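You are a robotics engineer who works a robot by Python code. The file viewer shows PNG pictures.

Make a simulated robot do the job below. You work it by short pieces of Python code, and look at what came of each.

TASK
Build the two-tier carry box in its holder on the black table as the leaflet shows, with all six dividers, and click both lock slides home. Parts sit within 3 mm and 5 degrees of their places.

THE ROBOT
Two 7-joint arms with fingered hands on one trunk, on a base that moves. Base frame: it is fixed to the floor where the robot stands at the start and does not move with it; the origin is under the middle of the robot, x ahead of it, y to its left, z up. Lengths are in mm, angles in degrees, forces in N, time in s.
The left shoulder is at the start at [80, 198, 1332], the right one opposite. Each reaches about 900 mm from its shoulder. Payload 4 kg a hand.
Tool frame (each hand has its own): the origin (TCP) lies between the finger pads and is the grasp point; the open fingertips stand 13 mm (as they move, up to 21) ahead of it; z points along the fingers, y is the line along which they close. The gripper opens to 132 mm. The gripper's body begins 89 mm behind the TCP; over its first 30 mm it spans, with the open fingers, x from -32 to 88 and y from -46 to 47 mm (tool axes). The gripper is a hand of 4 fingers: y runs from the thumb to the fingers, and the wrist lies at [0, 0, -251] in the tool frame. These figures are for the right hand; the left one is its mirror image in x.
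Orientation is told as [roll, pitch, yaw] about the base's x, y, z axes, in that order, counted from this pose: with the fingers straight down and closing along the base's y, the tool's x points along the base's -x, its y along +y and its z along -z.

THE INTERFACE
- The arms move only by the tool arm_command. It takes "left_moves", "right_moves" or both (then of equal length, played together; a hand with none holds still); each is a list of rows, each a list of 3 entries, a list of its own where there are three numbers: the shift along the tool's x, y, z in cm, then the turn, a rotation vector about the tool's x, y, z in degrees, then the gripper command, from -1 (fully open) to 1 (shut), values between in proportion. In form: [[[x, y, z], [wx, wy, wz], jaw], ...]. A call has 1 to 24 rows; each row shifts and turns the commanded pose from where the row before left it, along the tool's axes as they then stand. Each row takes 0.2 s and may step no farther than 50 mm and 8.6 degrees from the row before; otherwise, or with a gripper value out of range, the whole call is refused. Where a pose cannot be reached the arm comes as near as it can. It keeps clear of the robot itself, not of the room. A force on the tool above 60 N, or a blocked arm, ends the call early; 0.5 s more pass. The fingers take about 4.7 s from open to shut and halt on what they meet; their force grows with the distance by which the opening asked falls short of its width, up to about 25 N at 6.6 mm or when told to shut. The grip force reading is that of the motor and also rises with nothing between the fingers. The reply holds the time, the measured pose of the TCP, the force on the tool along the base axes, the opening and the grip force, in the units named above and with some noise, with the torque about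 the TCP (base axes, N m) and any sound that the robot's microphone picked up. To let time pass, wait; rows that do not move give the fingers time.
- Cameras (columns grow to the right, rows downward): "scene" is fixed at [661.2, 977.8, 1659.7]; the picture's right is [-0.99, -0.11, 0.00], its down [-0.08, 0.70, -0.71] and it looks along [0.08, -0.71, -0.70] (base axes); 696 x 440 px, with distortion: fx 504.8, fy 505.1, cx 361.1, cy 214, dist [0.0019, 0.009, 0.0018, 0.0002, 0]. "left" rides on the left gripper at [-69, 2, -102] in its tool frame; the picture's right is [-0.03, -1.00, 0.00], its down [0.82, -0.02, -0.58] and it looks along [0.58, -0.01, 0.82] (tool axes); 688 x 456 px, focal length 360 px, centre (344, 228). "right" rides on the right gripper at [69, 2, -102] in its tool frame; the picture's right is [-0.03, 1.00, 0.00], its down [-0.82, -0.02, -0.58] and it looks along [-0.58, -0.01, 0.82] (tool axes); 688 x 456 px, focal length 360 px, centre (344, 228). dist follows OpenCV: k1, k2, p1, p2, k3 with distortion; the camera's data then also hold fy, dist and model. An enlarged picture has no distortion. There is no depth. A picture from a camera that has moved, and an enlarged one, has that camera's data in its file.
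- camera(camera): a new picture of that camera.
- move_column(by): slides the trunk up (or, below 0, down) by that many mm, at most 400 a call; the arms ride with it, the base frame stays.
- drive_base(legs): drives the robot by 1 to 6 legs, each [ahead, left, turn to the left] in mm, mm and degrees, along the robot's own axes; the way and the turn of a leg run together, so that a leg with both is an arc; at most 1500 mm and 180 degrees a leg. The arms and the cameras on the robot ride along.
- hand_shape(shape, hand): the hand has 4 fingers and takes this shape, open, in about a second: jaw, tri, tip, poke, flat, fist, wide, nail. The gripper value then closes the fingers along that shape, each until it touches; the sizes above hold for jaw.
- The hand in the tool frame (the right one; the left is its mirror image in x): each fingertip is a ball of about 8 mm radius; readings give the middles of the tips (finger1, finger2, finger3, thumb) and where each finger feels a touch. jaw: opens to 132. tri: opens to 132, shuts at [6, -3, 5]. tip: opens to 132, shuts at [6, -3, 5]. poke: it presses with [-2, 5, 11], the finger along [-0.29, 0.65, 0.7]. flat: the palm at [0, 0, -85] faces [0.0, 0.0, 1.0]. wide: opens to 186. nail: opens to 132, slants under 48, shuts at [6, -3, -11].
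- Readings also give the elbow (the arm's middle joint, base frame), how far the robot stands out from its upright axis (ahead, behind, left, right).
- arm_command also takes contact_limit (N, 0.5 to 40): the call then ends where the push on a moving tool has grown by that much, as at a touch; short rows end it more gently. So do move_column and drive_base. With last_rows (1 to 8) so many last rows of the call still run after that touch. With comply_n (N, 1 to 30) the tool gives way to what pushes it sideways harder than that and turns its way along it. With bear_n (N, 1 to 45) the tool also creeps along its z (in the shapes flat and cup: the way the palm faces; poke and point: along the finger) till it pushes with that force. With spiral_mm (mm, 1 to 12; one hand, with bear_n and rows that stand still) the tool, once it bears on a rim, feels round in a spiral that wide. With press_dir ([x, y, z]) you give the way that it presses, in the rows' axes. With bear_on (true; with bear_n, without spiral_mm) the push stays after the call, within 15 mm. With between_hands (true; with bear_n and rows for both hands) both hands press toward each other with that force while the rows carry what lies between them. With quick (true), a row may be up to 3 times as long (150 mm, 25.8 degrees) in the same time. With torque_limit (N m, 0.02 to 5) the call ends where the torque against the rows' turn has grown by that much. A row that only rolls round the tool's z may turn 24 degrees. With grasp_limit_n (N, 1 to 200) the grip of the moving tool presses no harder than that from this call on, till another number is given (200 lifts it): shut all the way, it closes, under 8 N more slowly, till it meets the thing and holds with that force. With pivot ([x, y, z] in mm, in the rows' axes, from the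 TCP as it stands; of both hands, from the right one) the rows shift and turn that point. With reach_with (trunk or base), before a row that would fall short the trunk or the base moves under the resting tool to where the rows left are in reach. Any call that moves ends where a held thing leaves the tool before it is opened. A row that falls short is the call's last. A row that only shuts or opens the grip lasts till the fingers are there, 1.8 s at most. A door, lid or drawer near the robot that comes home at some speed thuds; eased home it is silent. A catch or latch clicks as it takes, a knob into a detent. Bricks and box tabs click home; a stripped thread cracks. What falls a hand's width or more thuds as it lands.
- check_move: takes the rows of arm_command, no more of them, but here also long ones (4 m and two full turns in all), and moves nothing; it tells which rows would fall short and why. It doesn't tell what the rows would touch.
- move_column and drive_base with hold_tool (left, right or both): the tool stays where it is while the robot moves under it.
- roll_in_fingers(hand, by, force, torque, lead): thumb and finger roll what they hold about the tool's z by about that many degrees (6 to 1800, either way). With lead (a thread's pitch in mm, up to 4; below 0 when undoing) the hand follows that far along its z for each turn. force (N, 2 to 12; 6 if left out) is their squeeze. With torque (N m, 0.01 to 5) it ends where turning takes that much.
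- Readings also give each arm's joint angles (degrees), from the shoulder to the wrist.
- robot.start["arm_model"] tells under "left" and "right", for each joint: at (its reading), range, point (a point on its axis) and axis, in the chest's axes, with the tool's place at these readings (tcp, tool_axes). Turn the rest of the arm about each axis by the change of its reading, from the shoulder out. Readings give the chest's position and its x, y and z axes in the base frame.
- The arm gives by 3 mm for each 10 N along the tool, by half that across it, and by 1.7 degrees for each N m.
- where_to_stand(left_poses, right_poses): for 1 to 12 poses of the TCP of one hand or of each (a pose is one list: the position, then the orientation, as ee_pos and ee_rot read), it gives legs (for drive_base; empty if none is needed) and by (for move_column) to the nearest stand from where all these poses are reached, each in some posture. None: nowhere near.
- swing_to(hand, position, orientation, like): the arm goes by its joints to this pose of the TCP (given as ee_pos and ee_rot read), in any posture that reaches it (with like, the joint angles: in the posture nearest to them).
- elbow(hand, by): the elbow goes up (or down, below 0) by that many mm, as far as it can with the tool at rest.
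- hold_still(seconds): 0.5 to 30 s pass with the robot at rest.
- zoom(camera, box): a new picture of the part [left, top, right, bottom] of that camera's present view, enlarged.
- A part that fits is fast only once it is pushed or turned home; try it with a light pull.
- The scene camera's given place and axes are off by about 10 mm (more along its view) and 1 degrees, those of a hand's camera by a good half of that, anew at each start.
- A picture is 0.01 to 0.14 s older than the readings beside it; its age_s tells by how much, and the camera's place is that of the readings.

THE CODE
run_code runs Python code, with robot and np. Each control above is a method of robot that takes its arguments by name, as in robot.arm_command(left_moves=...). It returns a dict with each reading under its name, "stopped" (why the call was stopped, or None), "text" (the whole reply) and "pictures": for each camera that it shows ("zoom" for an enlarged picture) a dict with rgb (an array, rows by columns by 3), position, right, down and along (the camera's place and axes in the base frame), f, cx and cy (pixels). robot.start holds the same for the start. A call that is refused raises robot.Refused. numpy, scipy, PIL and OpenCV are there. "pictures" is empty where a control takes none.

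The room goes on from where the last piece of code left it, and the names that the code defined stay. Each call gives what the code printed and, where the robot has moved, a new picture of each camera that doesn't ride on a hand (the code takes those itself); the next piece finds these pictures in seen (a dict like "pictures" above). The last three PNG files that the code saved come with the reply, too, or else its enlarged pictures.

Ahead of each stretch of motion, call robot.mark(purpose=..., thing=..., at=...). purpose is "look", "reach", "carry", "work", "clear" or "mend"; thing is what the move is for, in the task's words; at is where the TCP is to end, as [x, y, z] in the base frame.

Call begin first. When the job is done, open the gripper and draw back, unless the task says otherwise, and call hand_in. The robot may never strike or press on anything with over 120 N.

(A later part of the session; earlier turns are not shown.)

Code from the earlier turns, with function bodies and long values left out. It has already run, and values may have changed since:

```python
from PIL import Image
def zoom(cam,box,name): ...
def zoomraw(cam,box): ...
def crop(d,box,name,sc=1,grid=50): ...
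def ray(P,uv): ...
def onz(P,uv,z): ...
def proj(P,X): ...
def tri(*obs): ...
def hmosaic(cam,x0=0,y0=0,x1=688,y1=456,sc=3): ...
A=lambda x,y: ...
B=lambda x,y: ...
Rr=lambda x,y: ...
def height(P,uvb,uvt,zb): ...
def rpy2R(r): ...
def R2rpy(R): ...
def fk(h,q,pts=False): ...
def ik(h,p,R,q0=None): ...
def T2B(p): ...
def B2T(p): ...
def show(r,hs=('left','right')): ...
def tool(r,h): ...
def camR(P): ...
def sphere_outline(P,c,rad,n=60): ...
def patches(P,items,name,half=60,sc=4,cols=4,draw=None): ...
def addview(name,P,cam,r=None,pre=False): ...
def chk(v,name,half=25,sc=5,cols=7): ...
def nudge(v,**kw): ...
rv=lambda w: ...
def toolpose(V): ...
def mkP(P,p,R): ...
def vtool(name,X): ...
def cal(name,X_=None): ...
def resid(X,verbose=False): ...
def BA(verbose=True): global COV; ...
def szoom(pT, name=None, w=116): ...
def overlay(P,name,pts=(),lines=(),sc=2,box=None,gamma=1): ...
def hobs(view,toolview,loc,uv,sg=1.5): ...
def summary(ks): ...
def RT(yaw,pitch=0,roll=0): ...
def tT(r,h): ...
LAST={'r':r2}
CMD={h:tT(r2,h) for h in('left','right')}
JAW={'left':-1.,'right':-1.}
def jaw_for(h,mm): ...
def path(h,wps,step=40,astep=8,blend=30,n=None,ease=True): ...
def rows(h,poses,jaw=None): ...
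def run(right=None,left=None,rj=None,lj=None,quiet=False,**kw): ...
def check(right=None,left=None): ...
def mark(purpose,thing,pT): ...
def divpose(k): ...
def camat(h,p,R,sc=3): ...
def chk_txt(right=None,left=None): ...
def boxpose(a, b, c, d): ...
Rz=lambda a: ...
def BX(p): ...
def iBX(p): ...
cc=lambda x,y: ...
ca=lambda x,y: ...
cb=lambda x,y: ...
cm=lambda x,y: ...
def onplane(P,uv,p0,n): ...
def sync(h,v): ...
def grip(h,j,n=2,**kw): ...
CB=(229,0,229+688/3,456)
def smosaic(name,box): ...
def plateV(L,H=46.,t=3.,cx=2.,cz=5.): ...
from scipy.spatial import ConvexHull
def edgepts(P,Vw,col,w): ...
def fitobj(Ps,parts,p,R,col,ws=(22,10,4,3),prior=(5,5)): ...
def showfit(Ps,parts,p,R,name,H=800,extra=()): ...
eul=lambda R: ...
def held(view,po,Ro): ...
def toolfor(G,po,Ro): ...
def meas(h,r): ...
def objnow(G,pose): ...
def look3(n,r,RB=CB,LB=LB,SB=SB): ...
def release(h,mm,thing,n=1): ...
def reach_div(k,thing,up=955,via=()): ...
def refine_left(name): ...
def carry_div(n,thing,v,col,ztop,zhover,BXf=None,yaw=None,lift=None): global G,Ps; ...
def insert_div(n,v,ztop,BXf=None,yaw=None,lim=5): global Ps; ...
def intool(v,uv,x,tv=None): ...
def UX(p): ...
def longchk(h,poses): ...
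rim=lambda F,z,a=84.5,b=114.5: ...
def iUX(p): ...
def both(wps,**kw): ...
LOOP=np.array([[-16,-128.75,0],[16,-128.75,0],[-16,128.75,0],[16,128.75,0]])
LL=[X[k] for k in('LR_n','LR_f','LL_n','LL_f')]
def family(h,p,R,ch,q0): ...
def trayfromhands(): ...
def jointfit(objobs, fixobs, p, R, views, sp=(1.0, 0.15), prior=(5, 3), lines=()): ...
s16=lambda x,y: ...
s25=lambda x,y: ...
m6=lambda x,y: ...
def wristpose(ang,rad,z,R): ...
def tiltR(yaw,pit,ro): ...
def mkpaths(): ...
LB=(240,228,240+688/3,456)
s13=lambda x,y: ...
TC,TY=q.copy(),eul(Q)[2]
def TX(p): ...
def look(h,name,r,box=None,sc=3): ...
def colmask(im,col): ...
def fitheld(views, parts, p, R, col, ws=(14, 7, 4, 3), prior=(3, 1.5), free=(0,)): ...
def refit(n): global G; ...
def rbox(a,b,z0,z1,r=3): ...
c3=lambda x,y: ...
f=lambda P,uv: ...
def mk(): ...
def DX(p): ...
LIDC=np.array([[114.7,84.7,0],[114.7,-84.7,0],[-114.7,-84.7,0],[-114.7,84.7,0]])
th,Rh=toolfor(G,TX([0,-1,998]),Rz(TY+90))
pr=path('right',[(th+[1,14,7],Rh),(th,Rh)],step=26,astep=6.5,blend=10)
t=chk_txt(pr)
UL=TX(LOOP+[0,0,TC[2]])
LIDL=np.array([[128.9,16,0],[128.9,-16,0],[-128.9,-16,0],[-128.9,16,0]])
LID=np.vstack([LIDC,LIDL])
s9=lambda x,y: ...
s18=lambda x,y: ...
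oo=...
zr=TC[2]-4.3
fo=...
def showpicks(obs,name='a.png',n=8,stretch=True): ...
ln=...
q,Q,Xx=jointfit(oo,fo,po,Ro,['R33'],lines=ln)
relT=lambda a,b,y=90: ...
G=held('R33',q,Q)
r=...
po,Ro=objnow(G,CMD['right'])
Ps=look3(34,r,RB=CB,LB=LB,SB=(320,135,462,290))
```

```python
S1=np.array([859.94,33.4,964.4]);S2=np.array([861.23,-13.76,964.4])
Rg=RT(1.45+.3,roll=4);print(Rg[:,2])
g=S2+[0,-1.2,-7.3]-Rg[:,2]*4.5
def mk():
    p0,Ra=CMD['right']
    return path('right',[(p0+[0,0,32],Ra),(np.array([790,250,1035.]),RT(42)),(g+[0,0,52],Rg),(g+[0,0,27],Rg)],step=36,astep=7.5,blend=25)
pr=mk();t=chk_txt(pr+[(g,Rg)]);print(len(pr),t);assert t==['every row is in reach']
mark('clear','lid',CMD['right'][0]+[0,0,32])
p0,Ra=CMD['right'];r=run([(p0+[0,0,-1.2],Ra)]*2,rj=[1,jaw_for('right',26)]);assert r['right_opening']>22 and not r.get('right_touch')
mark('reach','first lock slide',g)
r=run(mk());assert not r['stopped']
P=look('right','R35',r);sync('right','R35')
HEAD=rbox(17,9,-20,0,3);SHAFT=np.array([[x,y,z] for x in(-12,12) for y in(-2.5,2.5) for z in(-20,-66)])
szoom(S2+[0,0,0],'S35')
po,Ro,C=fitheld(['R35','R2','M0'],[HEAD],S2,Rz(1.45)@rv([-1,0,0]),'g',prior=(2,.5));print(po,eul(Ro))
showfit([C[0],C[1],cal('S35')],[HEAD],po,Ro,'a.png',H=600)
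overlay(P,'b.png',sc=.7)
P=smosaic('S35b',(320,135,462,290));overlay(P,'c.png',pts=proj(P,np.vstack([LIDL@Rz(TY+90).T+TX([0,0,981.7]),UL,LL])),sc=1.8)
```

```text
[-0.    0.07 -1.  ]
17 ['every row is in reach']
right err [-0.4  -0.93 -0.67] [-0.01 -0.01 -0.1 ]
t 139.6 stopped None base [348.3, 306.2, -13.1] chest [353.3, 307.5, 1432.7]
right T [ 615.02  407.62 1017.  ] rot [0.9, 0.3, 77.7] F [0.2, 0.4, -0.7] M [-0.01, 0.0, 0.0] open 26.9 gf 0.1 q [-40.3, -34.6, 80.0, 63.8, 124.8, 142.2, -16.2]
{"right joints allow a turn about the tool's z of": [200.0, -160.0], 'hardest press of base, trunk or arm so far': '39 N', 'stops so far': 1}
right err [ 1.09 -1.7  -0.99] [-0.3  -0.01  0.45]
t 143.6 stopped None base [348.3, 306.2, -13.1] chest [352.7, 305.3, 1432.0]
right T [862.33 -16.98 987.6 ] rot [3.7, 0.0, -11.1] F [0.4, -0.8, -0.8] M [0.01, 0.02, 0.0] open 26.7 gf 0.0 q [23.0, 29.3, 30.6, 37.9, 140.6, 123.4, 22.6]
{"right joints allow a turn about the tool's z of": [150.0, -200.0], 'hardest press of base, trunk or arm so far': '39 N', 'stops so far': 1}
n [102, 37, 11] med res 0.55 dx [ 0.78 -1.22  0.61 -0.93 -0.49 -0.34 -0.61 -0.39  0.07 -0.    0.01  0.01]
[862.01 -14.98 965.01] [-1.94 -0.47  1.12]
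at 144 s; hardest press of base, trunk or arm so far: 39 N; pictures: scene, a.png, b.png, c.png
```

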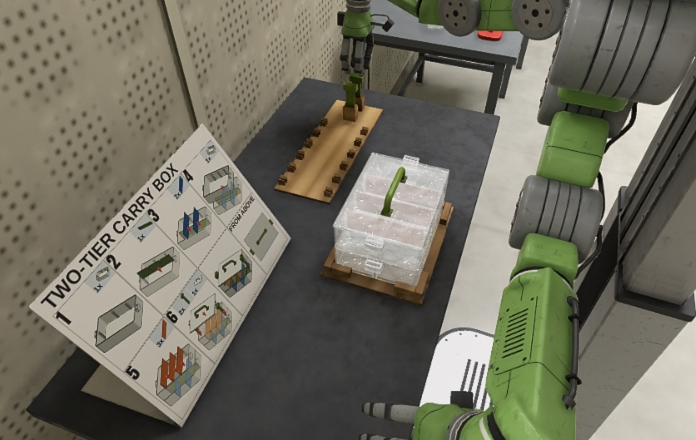

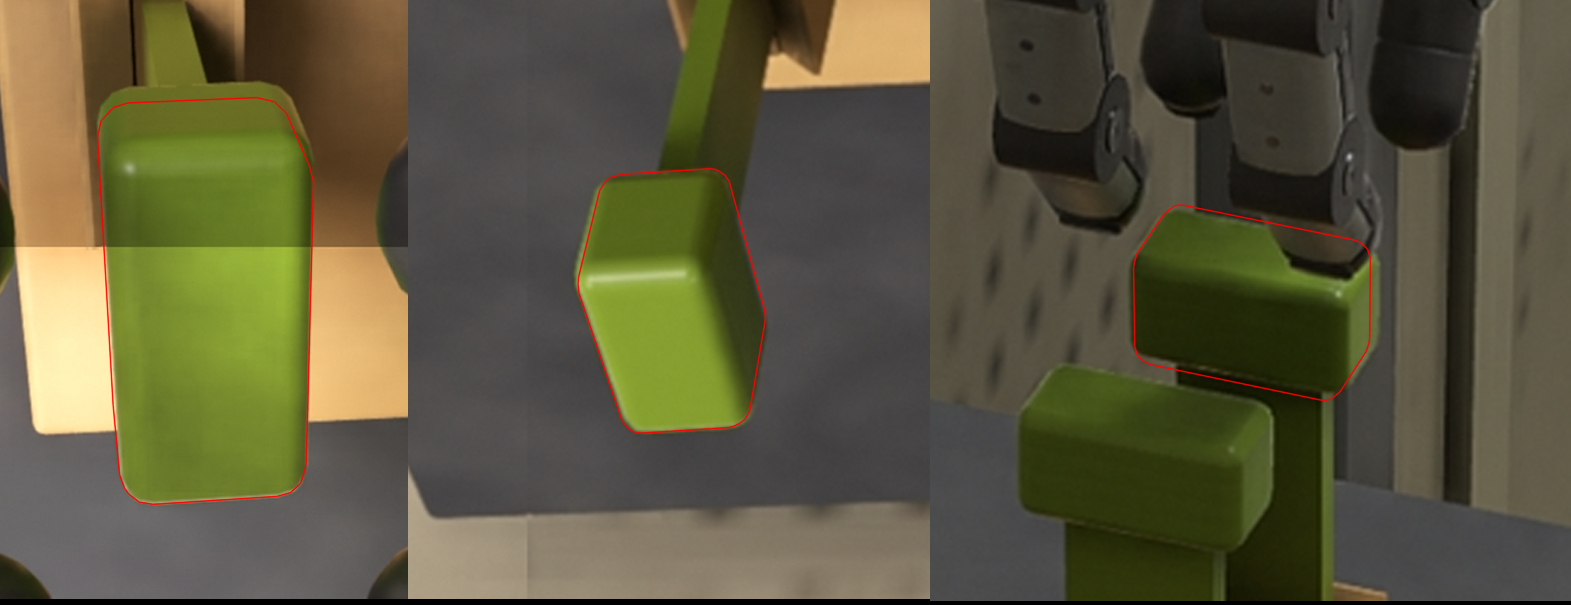

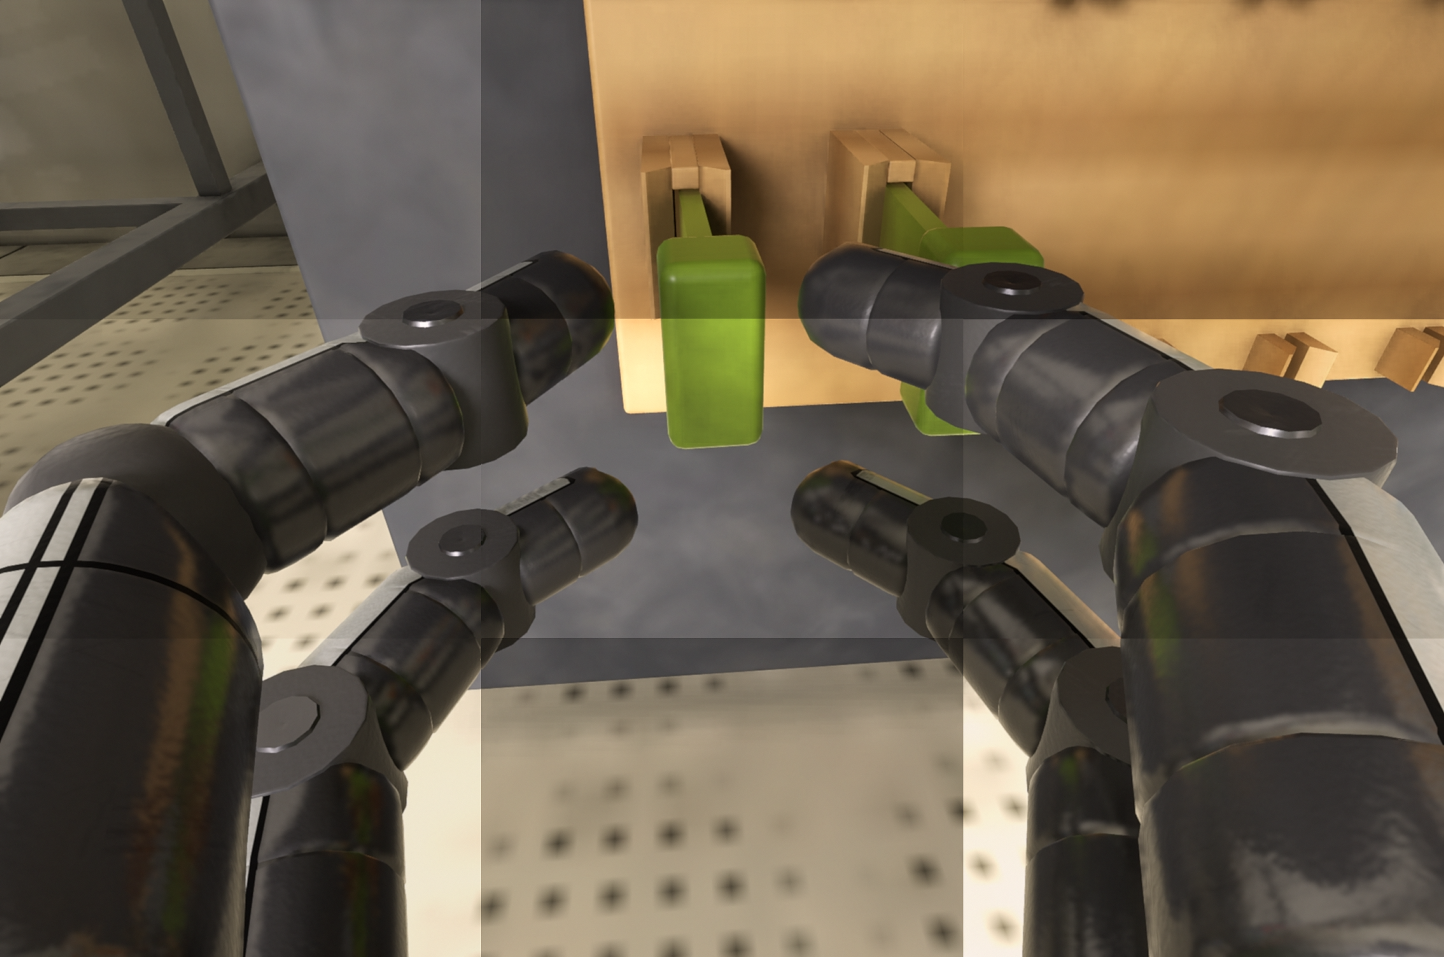

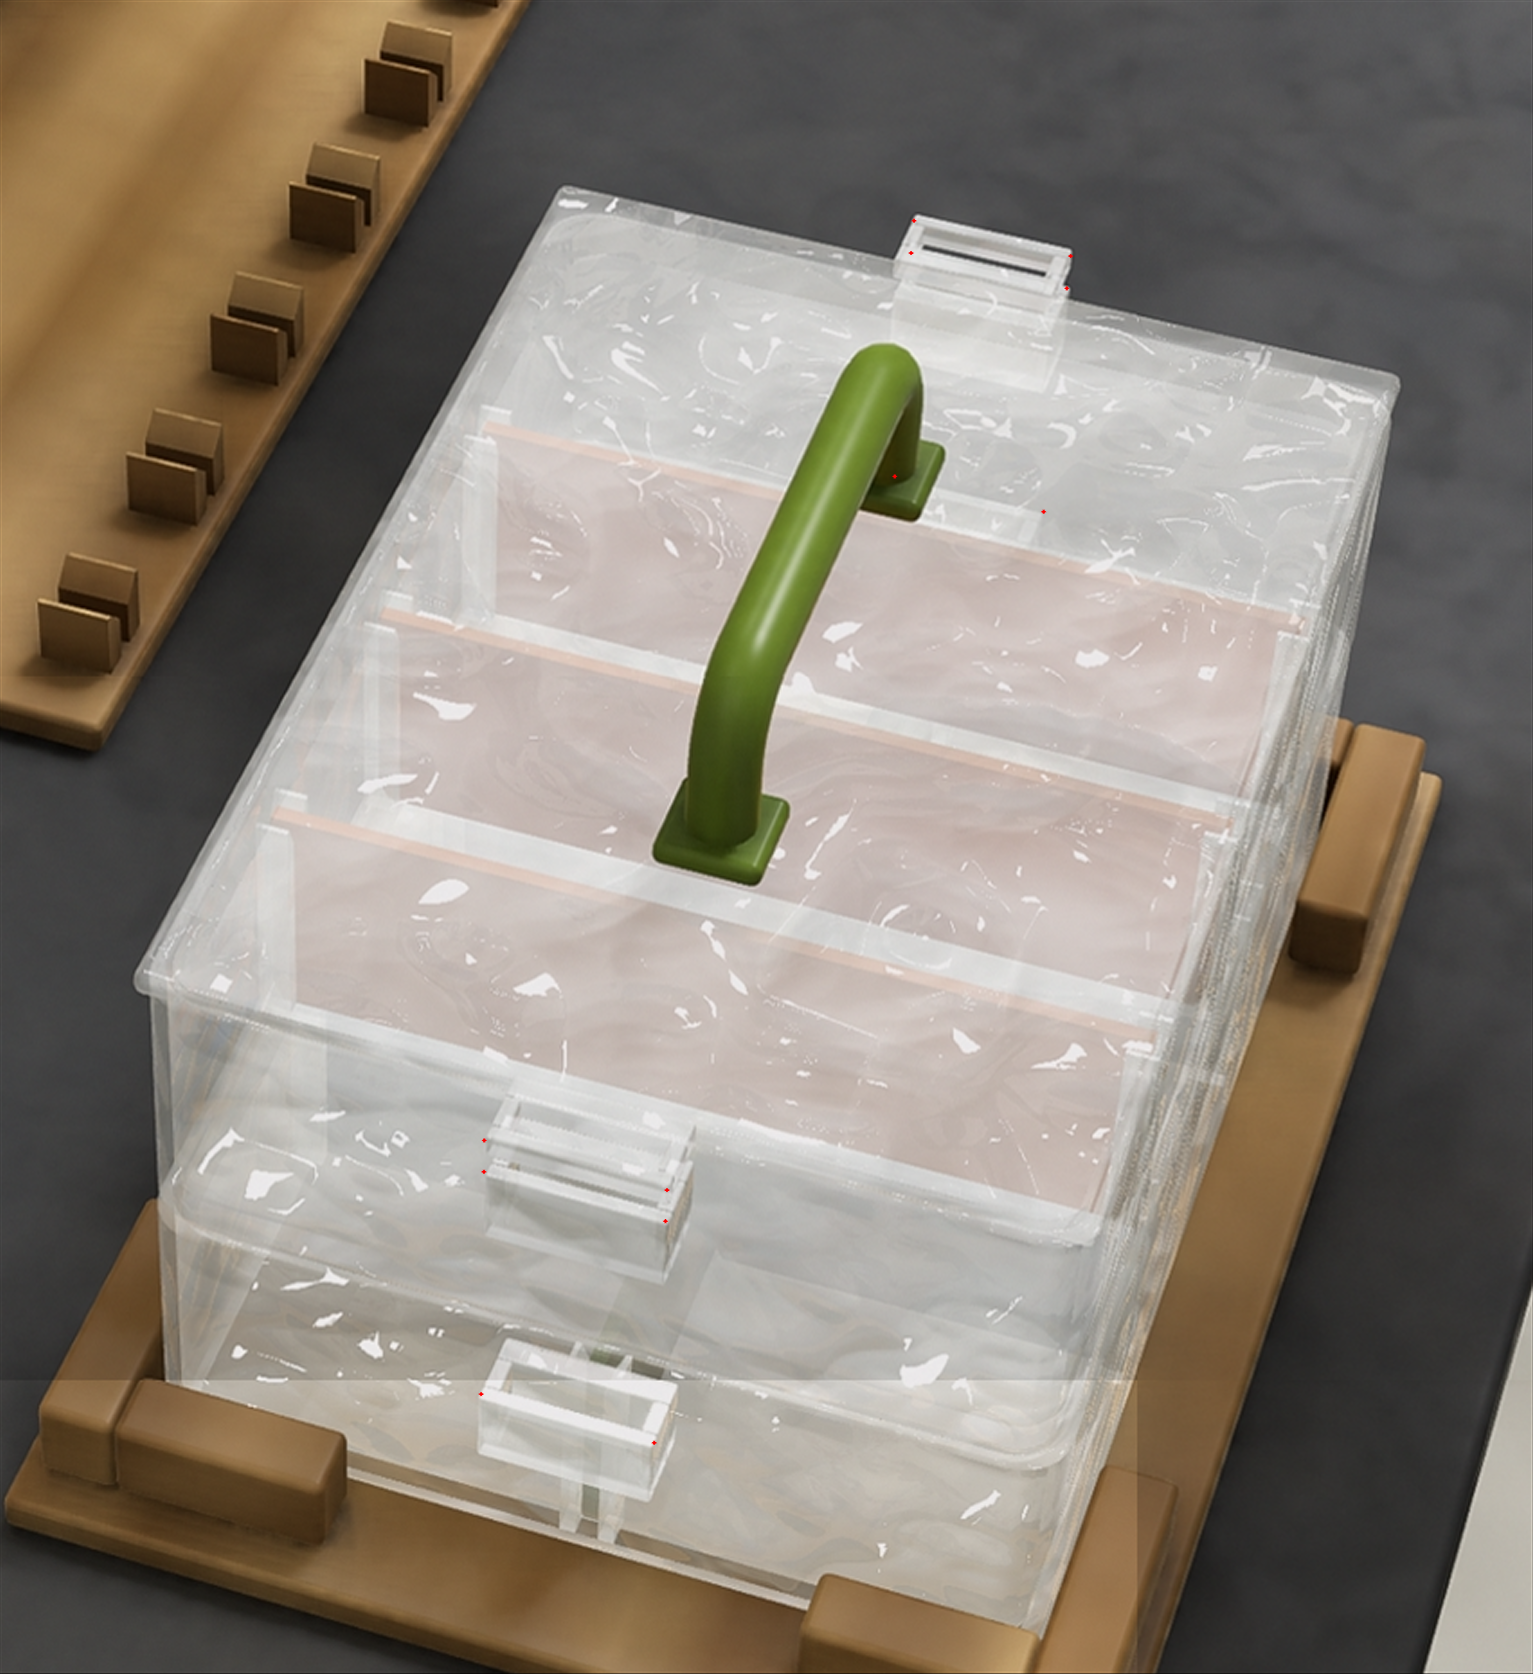

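```python
HEAD=rbox(18,9,-20,0,3)
po,Ro,C=fitheld(['R35','R2','M0','R16'],[HEAD],S2,Rz(1.45)@rv([-1,0,0]),'g',prior=(2,.3),free=(0,3));print(po,eul(Ro))
showfit(C,[HEAD],po,Ro,'a.png',H=500)
dcam=C[0]['position']-cal('R35')['position'];print(dcam)
g=po-dcam+[0,-.8,-7.3]-Rg[:,2]*4.5
r=run(path('right',[(g,Rg)],n=4))
P=look('right','R36',r);sync('right','R36');pt,Rl=CMD['right']
po2,Ro2,C=fitheld(['R36'],[HEAD],po,Ro,'g',prior=(2,.2),free=());print('head in tool',Rl.T@(po2-pt))
uv=proj(P,HEAD@Ro2.T+po2);hv=ConvexHull(uv).vertices
overlay(P,'b.png',lines=[uv[np.r_[hv,hv[0]]]],sc=1,box=(400,100,1700,1100))
```

```text
n [107, 38, 12, 47] med res 0.43 dx [ 0.8  -1.38  0.32 -0.38  0.42 -0.11 -0.54 -0.59  0.88 -0.    0.    0.01 -1.18 -0.09 -0.93 -0.    0.02 -0.01]
[862.03 -15.14 964.72] [-1.37  0.43  1.33]
[-0.54 -0.59  0.88]
right err [-0.88  1.82  0.88] [ 0.   -0.1  -0.05]
t 145.4 stopped None base [348.3, 306.2, -13.1] chest [352.8, 304.8, 1432.0]
right T [861.7  -13.84 961.9 ] rot [4.0, -0.1, -11.6] F [-0.1, 0.4, 0.4] M [-0.01, -0.01, 0.0] open 26.7 gf 0.0 q [22.8, 29.9, 26.7, 38.1, 143.7, 118.5, 25.9]
{"right joints allow a turn about the tool's z of": [150.0, -200.0], 'hardest press of base, trunk or arm so far': '39 N', 'stops so far': 1}
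n [127] med res 0.46 dx [ 0.84  0.82 -1.16 -0.06  1.35  0.23]
head in tool [-0.83 -0.38 -1.32]
at 145 s; hardest press of base, trunk or arm so far: 39 N; pictures: scene, a.png, b.png
```

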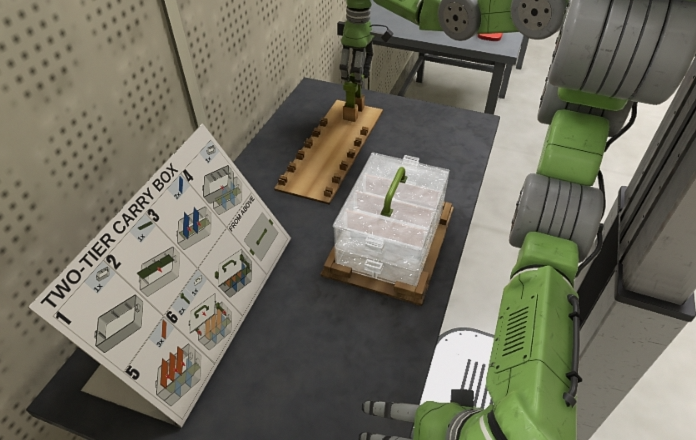

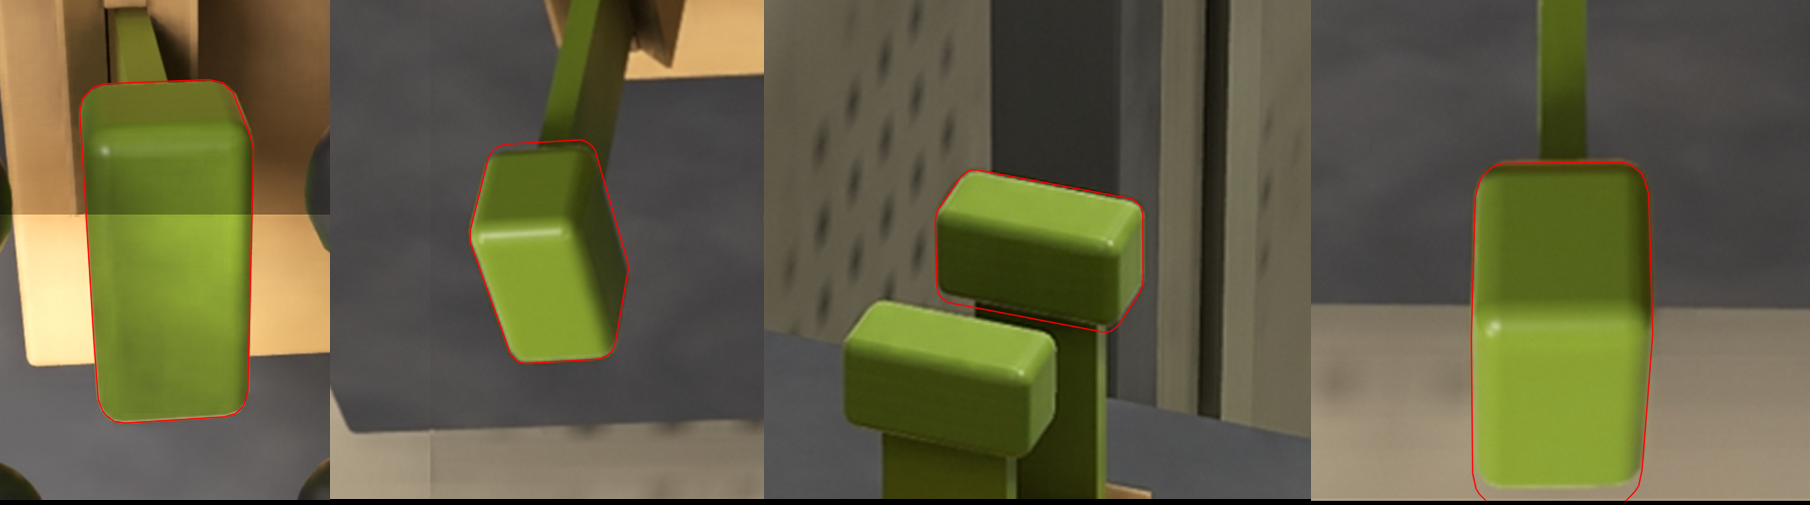

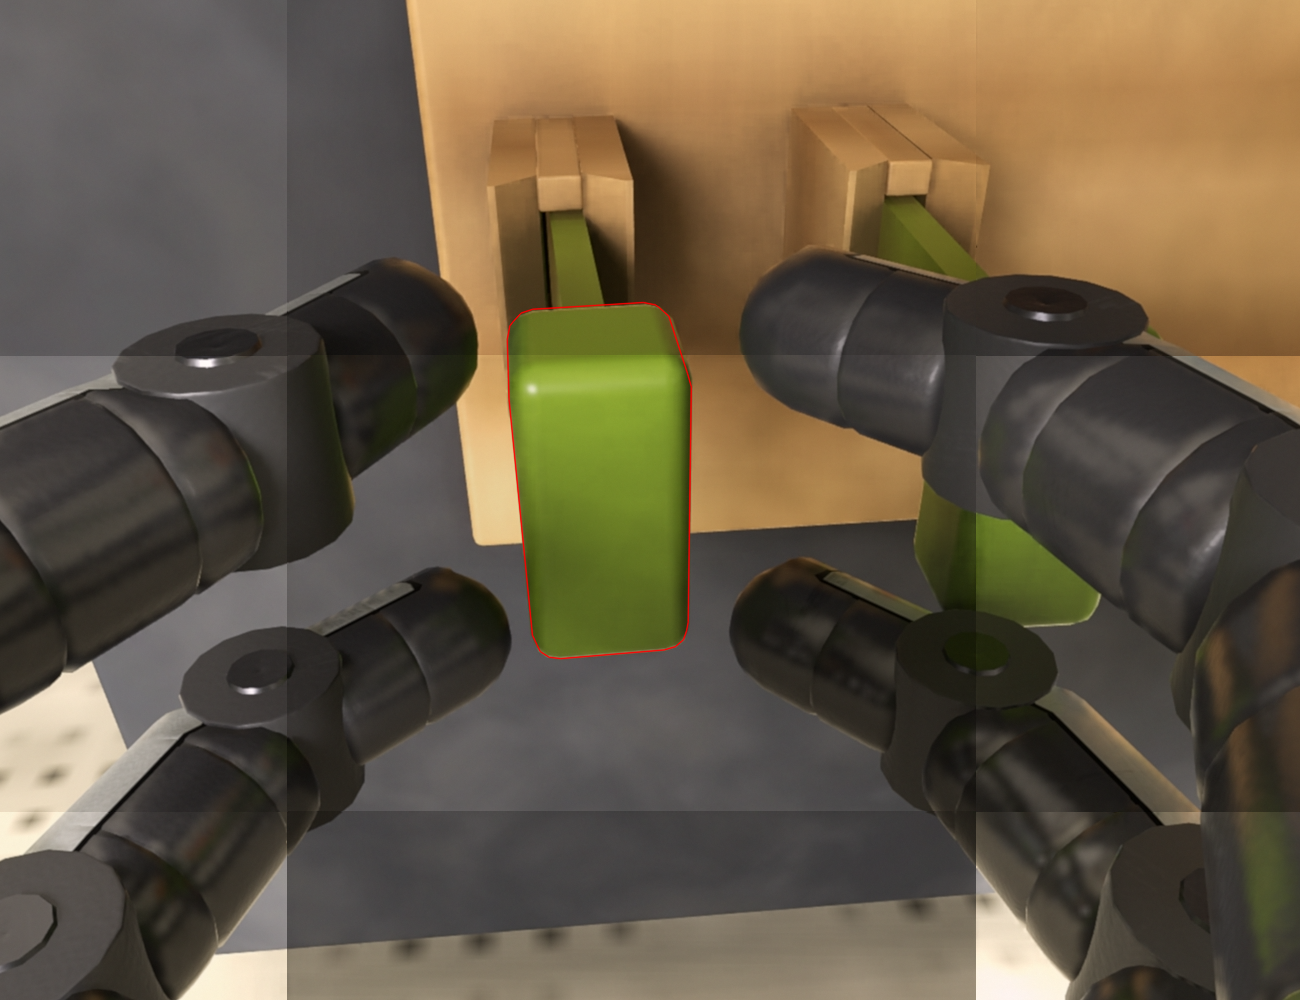

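```python
p0,Ra=CMD['right']
r=run([(p0+[.3,-.5,-1.],Ra)]*2,rj=1,grasp_limit_n=200);print(r['right_fingertips'])
P=look('right','R37',r,CB);i0=overlay(P,None,sc=1,box=(0,100,688,1100))
assert 12<r['right_opening']<20 and r['right_finger_force']>15
sync('right','R37');p0,Ra=CMD['right']
mark('carry','first lock slide',TX([0,122.3,998]))
r=run(path('right',[(p0+[0,0,62],Ra)],step=16))
P=look('right','R38',r,CB);sync('right','R38');Image.fromarray(np.hstack([i0,overlay(P,None,sc=1,box=(0,100,688,1100))])).save('a.png')
P=szoom(S2+[0,0,20],'S38');overlay(P,'b.png',sc=2)
```

```text
right err [-0.03 -0.25  1.44] [ 0.02 -0.09  0.03]
t 146.3 stopped None base [348.3, 306.2, -13.1] chest [352.7, 305.0, 1432.1]
right T [862.29 -14.62 962.7 ] rot [4.0, -0.2, -11.6] F [-0.1, 0.0, 1.3] M [0.0, -0.02, -0.02] open 14.0 gf 21.1 q [22.8, 30.1, 26.5, 38.0, 143.8, 118.3, 26.0]
{'right_touch': [[17.9, 8.5, 5.0], [-17.2, 9.5, 4.7], [-16.6, -9.0, 6.3], [17.4, -10.2, 5.5]], "right joints allow a turn about the tool's z of": [150.0, -200.0], 'hardest press of base, trunk or arm so far': '39 N', 'stops so far': 1}
[[18.1, 16.0, 6.3], [-18.3, 14.5, 6.0], [-16.9, -16.4, 6.4], [18.0, -17.5, 5.4]]
right err [-0.88  1.16 -0.83] [ 0.02 -0.02  0.03]
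t 148.5 stopped None base [348.3, 306.2, -13.1] chest [353.1, 304.4, 1427.4]
right T [ 861.58  -13.35 1023.8 ] rot [4.0, -0.2, -11.6] F [-0.9, 0.1, -0.1] M [0.0, 0.0, 0.01] open 16.5 gf 17.6 q [22.7, 28.0, 36.2, 39.3, 135.2, 132.6, 17.9]
{'right_touch': [[19.1, 9.1, 4.3], [-17.6, 9.0, 4.1], [-16.2, -8.6, 4.7], [19.8, -8.8, 3.7]], "right joints allow a turn about the tool's z of": [160.0, -200.0], 'hardest press of base, trunk or arm so far': '39 N', 'stops so far': 1}
at 148 s; hardest press of base, trunk or arm so far: 39 N; pictures: scene, a.png, b.png
```

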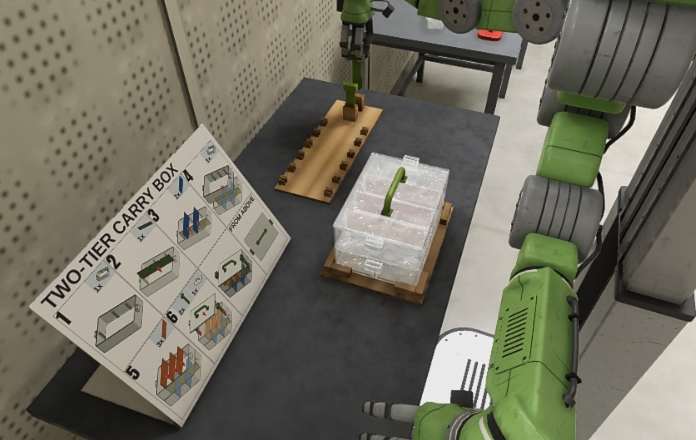

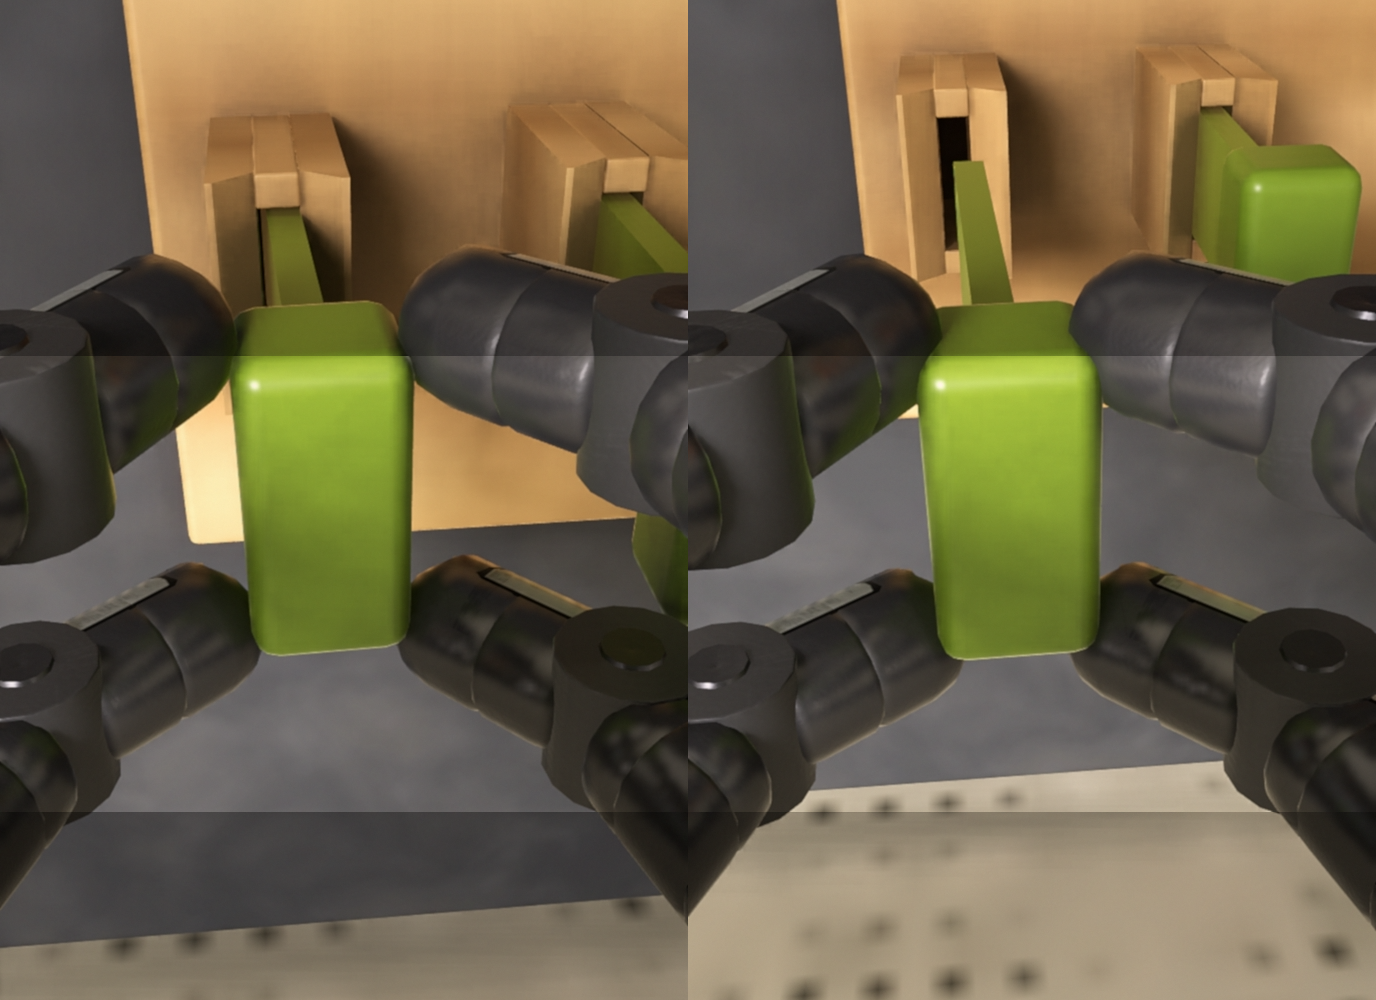

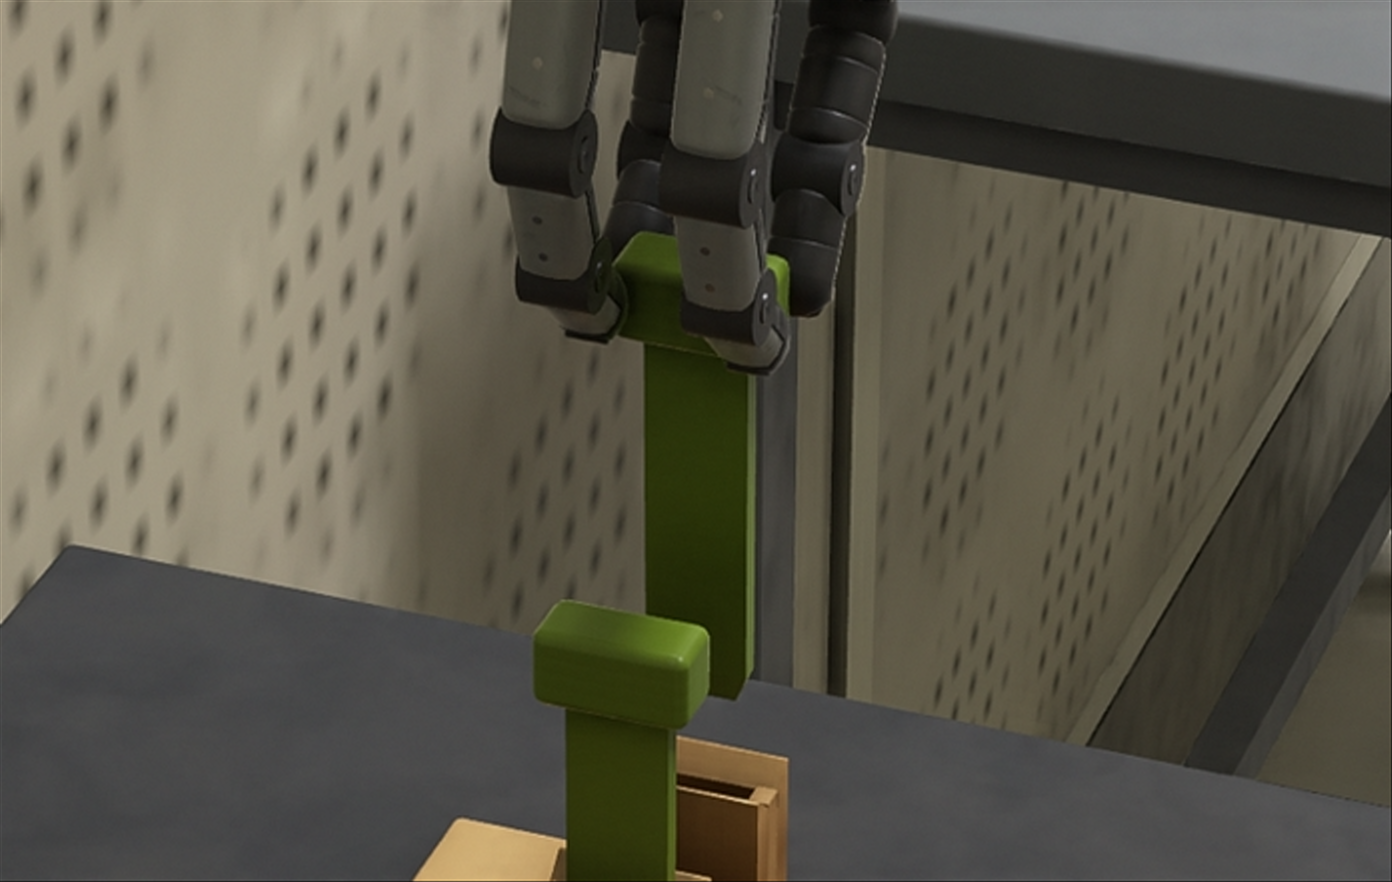

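```python
p0,Ra=CMD['right'];Rh=RT(TY+.3,roll=5);th=TX([0,122.3,1096])
pr=path('right',[(p0+[-62,5,35],Ra),(np.array([790,220,1098.]),Rh),(np.array([735,480,1104.]),Rh),(th+[12,0,6],Rh),(th,Rh)],step=36,blend=40)
t=chk_txt(pr);print(len(pr),t);assert t==['every row is in reach']
CH=B2T(LAST['r']['chest position']);qr=np.array(LAST['r']['right_joint angles'])
fam=[family('right',p,R,CH,ik('right',p-CH,R,qr)[0]) for p,R in pr[2:10:2]];print(fam,[p.round() for p,_ in pr[:5]])
assert all(f is None or f[1]>=-30 for f in fam)
r=run(pr)
SB=(320,195,428,290);LB=(315,265,315+688/6,456)
Ps=look3(39,r,LB=(240,228,240+688/3,456),SB=SB);Ps[1]=refine_left('L39');sync('right','R39');pt,Rl=CMD['right']
HEAD=rbox(17.5,8.9,-19.5,0,3);SHAFT=np.array([[x,y,z] for x,z in((-12,-19.5),(12,-19.5),(12,-100),(9,-107),(-9,-107),(-12,-100)) for y in(-2.5,2.5)])
po,Ro,C=fitheld(['R39','L39','S39'],[HEAD,SHAFT],pt+Rl@[-.5,0,-2.5],Rz(TY),'g');print(*relT(po,Ro,0),Rl.T@(po-pt))
showfit(C,[HEAD,SHAFT],po,Ro,'a.png',H=1100)
```

```text
21 ['every row is in reach']
[(23, 5, 10), (15, -5, 0), (7, -10, -5), (-2, -10, -10)] [array([ 846.,  -13., 1032.]), array([ 817.,   -8., 1049.]), array([ 801.,   10., 1061.]), array([ 797.,   42., 1068.]), array([ 796.,   77., 1074.])]
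right err [2.03 0.5  2.3 ] [-0.21  0.19 -0.42]
t 153.8 stopped None base [348.3, 306.2, -13.1] chest [352.8, 308.0, 1428.1]
right T [ 614.4   532.42 1098.3 ] rot [4.8, 0.2, -11.9] F [-1.0, 0.2, -0.9] M [0.05, 0.01, 0.01] open 15.7 gf 17.6 q [-51.2, -7.9, 70.6, 59.3, 108.6, 164.9, 66.6]
{'right_touch': [[18.4, 8.8, 4.3], [-16.3, 8.5, 3.8], [-16.8, -8.7, 5.1], [19.2, -8.5, 5.4]], "right joints allow a turn about the tool's z of": [100.0, -260.0], 'hardest press of base, trunk or arm so far': '39 N', 'stops so far': 1}
left refined 9 [ 0.46 -0.2   1.85  0.07 -0.02  0.11] res 0.22
n [80, 39, 9, 101, 3, 48] med res 0.30 dx [-1.73  0.06  1.67  1.09 -0.09 -0.07  0.35 -0.14  0.05 -0.01  0.    0.01]
[   0.5   122.52 1102.05] [ 1.09 -0.12 -0.07] [ 1.23  0.25 -4.14]
at 154 s; hardest press of base, trunk or arm so far: 39 N; pictures: scene
```

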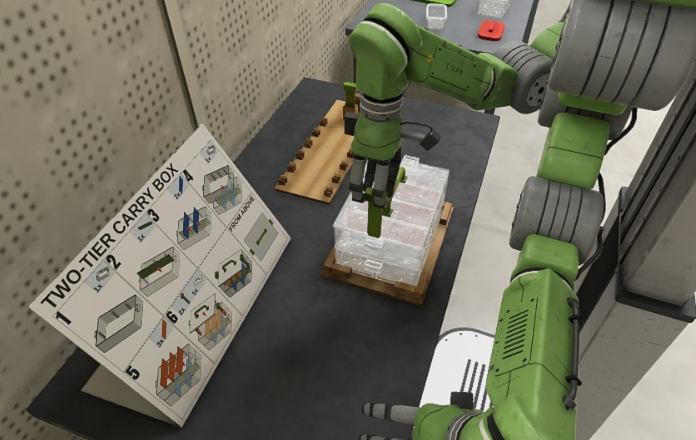

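View /workdir/runs/start0/a.png

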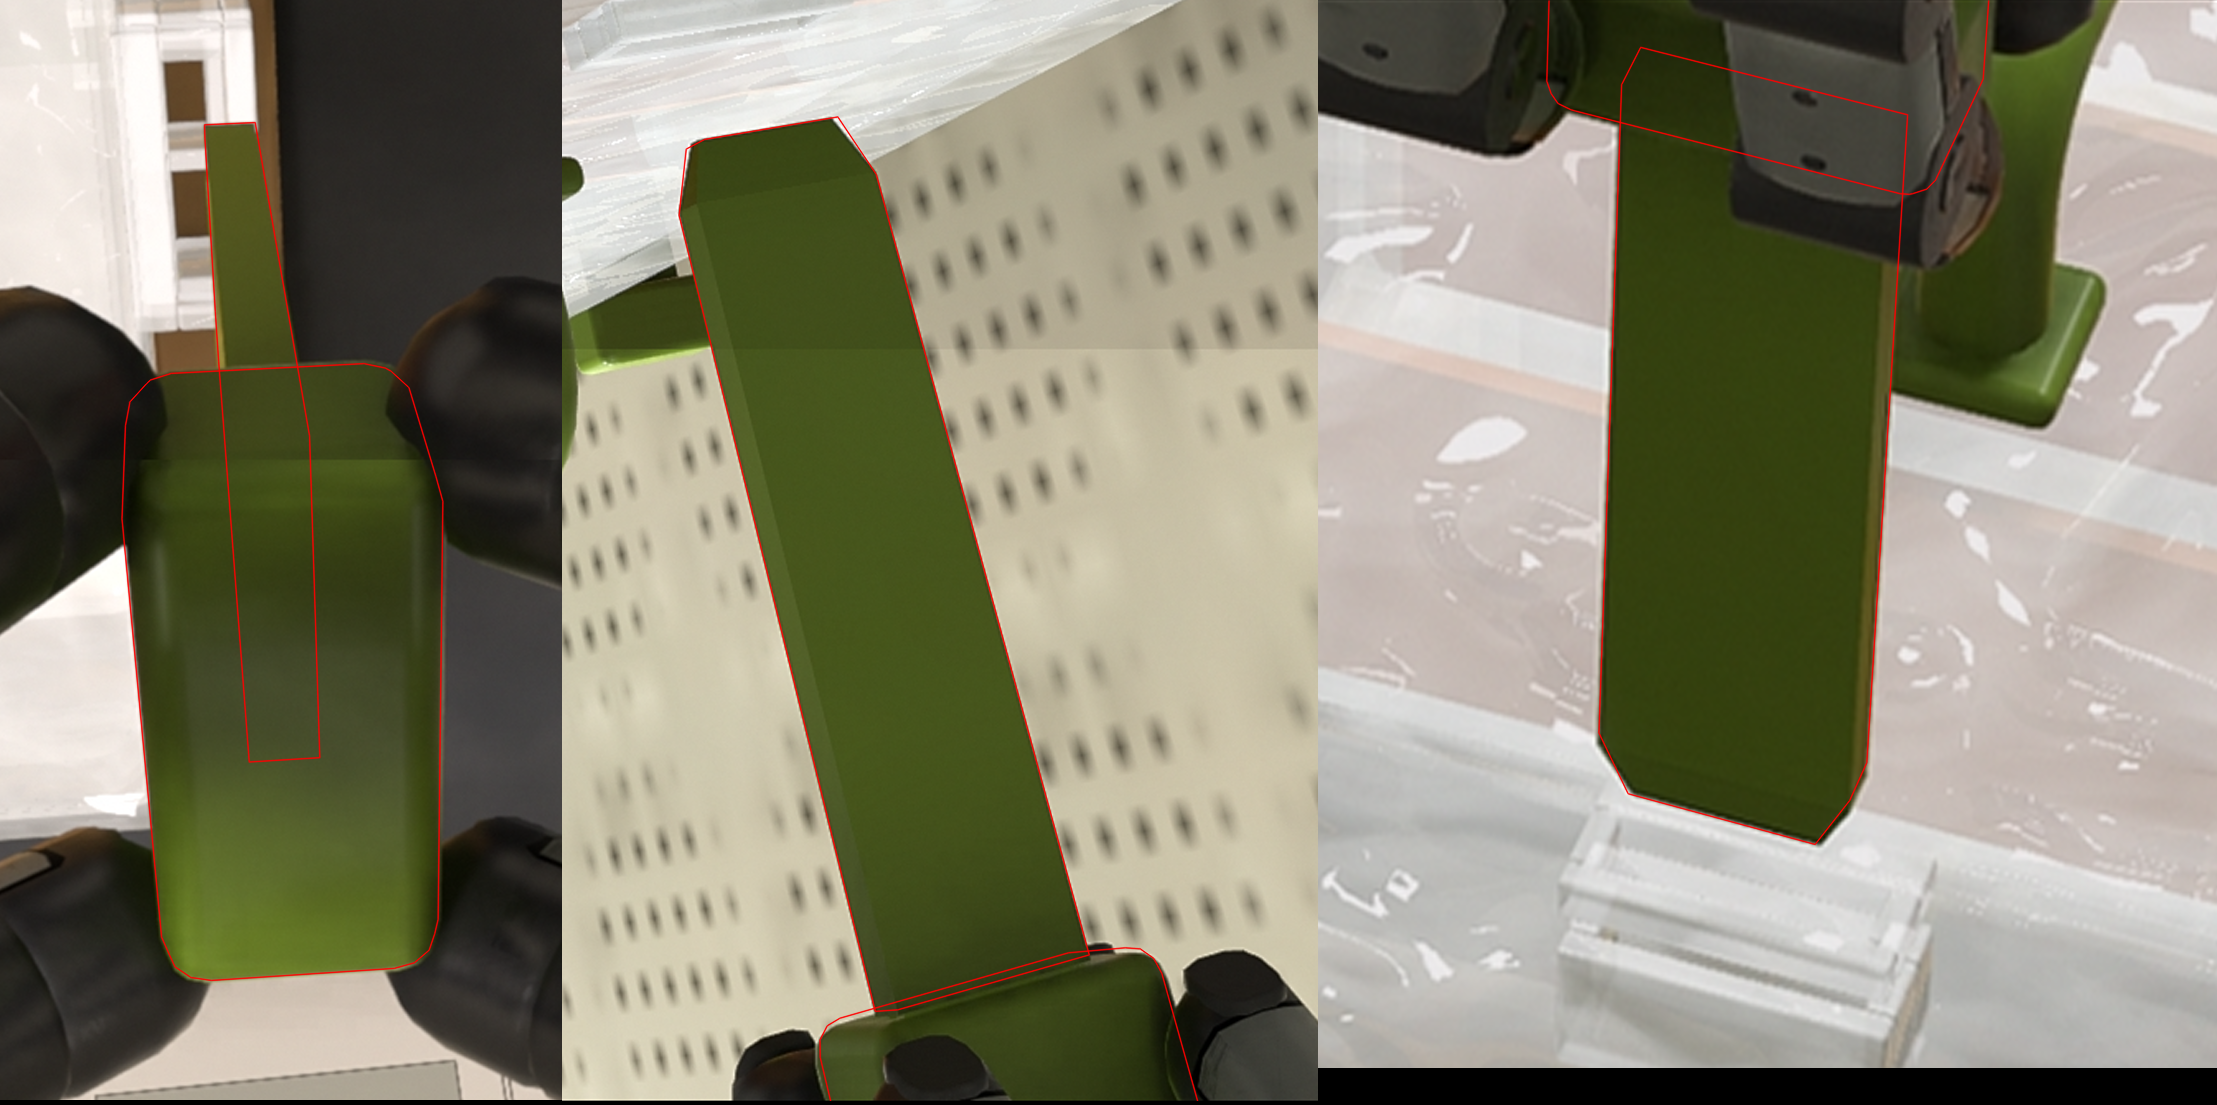

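```python
import inspect
print(HEAD,SHAFT)
print(po,eul(Ro) if True else None)
print(CMD['right'],JAW)
```

```text
[[ 17.5    5.9   -3.  ]
 [ 17.1    7.4   -3.  ]
 [ 16.     8.5   -3.  ]
 [ 14.5    8.9   -3.  ]
 [ 17.1    5.9   -1.5 ]
 [ 16.75   7.2   -1.5 ]
 [ 15.8    8.15  -1.5 ]
 [ 14.5    8.5   -1.5 ]
 [ 16.     5.9   -0.4 ]
 [ 15.8    6.65  -0.4 ]
 [ 15.25   7.2   -0.4 ]
 [ 14.5    7.4   -0.4 ]
 [ 14.5    5.9    0.  ]
 [ 17.5    5.9  -16.5 ]
 [ 17.1    7.4  -16.5 ]
 [ 16.     8.5  -16.5 ]
 [ 14.5    8.9  -16.5 ]
 [ 17.1    5.9  -18.  ]
 [ 16.75   7.2  -18.  ]
 [ 15.8    8.15 -18.  ]
 [ 14.5    8.5  -18.  ]
 [ 16.     5.9  -19.1 ]
 [ 15.8    6.65 -19.1 ]
 [ 15.25   7.2  -19.1 ]
 [ 14.5    7.4  -19.1 ]
 [ 14.5    5.9  -19.5 ]
 [ 17.5   -5.9   -3.  ]
 [ 17.1   -7.4   -3.  ]
 [ 16.    -8.5   -3.  ]
 [ 14.5   -8.9   -3.  ]
 [ 17.1   -5.9   -1.5 ]
 [ 16.75  -7.2   -1.5 ]
 [ 15.8   -8.15  -1.5 ]
 [ 14.5   -8.5   -1.5 ]
 [ 16.    -5.9   -0.4 ]
 [ 15.8   -6.65  -0.4 ]
 [ 15.25  -7.2   -0.4 ]
 [ 14.5   -7.4   -0.4 ]
 [ 14.5   -5.9    0.  ]
 [ 17.5   -5.9  -16.5 ]
 [ 17.1   -7.4  -16.5 ]
 [ 16.    -8.5  -16.5 ]
 [ 14.5   -8.9  -16.5 ]
 [ 17.1   -5.9  -18.  ]
 [ 16.75  -7.2  -18.  ]
 [ 15.8   -8.15 -18.  ]
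 [ 14.5   -8.5  -18.  ]
 [ 16.    -5.9  -19.1 ]
 [ 15.8   -6.65 -19.1 ]
 [ 15.25  -7.2  -19.1 ]
 [ 14.5   -7.4  -19.1 ]
 [ 14.5   -5.9  -19.5 ]
 [-17.5    5.9   -3.  ]
 [-17.1    7.4   -3.  ]
 [-16.     8.5   -3.  ]
 [-14.5    8.9   -3.  ]
 [-17.1    5.9   -1.5 ]
 [-16.75   7.2   -1.5 ]
 [-15.8    8.15  -1.5 ]
 [-14.5    8.5   -1.5 ]
 [-16.     5.9   -0.4 ]
 [-15.8    6.65  -0.4 ]
 [-15.25   7.2   -0.4 ]
 [-14.5    7.4   -0.4 ]
 [-14.5    5.9    0.  ]
 [-17.5    5.9  -16.5 ]
 [-17.1    7.4  -16.5 ]
 [-16.     8.5  -16.5 ]
 [-14.5    8.9  -16.5 ]
 [-17.1    5.9  -18.  ]
 [-16.75   7.2  -18.  ]
 [-15.8    8.15 -18.  ]
 [-14.5    8.5  -18.  ]
 [-16.     5.9  -19.1 ]
 [-15.8    6.65 -19.1 ]
 [-15.25   7.2  -19.1 ]
 [-14.5    7.4  -19.1 ]
 [-14.5    5.9  -19.5 ]
 [-17.5   -5.9   -3.  ]
 [-17.1   -7.4   -3.  ]
 [-16.    -8.5   -3.  ]
 [-14.5   -8.9   -3.  ]
 [-17.1   -5.9   -1.5 ]
 [-16.75  -7.2   -1.5 ]
 [-15.8   -8.15  -1.5 ]
 [-14.5   -8.5   -1.5 ]
 [-16.    -5.9   -0.4 ]
 [-15.8   -6.65  -0.4 ]
 [-15.25  -7.2   -0.4 ]
 [-14.5   -7.4   -0.4 ]
 [-14.5   -5.9    0.  ]
 [-17.5   -5.9  -16.5 ]
 [-17.1   -7.4  -16.5 ]
 [-16.    -8.5  -16.5 ]
 [-14.5   -8.9  -16.5 ]
 [-17.1   -5.9  -18.  ]
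 [-16.75  -7.2  -18.  ]
 [-15.8   -8.15 -18.  ]
 [-14.5   -8.5  -18.  ]
 [-16.    -5.9  -19.1 ]
 [-15.8   -6.65 -19.1 ]
 [-15.25  -7.2  -19.1 ]
 [-14.5   -7.4  -19.1 ]
 [-14.5   -5.9  -19.5 ]] [[ -12.    -2.5  -19.5]
 [ -12.     2.5  -19.5]
 [  12.    -2.5  -19.5]
 [  12.     2.5  -19.5]
 [  12.    -2.5 -100. ]
 [  12.     2.5 -100. ]
 [   9.    -2.5 -107. ]
 [   9.     2.5 -107. ]
 [  -9.    -2.5 -107. ]
 [  -9.     2.5 -107. ]
 [ -12.    -2.5 -100. ]
 [ -12.     2.5 -100. ]]
[ 612.86  532.16 1102.05] [ 1.09 -0.12  1.45]
(array([ 614.07,  532.29, 1097.89]), array([[-1.  , -0.03, -0.01],
       [-0.03,  1.  ,  0.08],
       [ 0.  ,  0.08, -1.  ]])) {'left': -1.0, 'right': 1.0}
at 154 s; hardest press of base, trunk or arm so far: 39 N; pictures: none, as the robot has not moved
```

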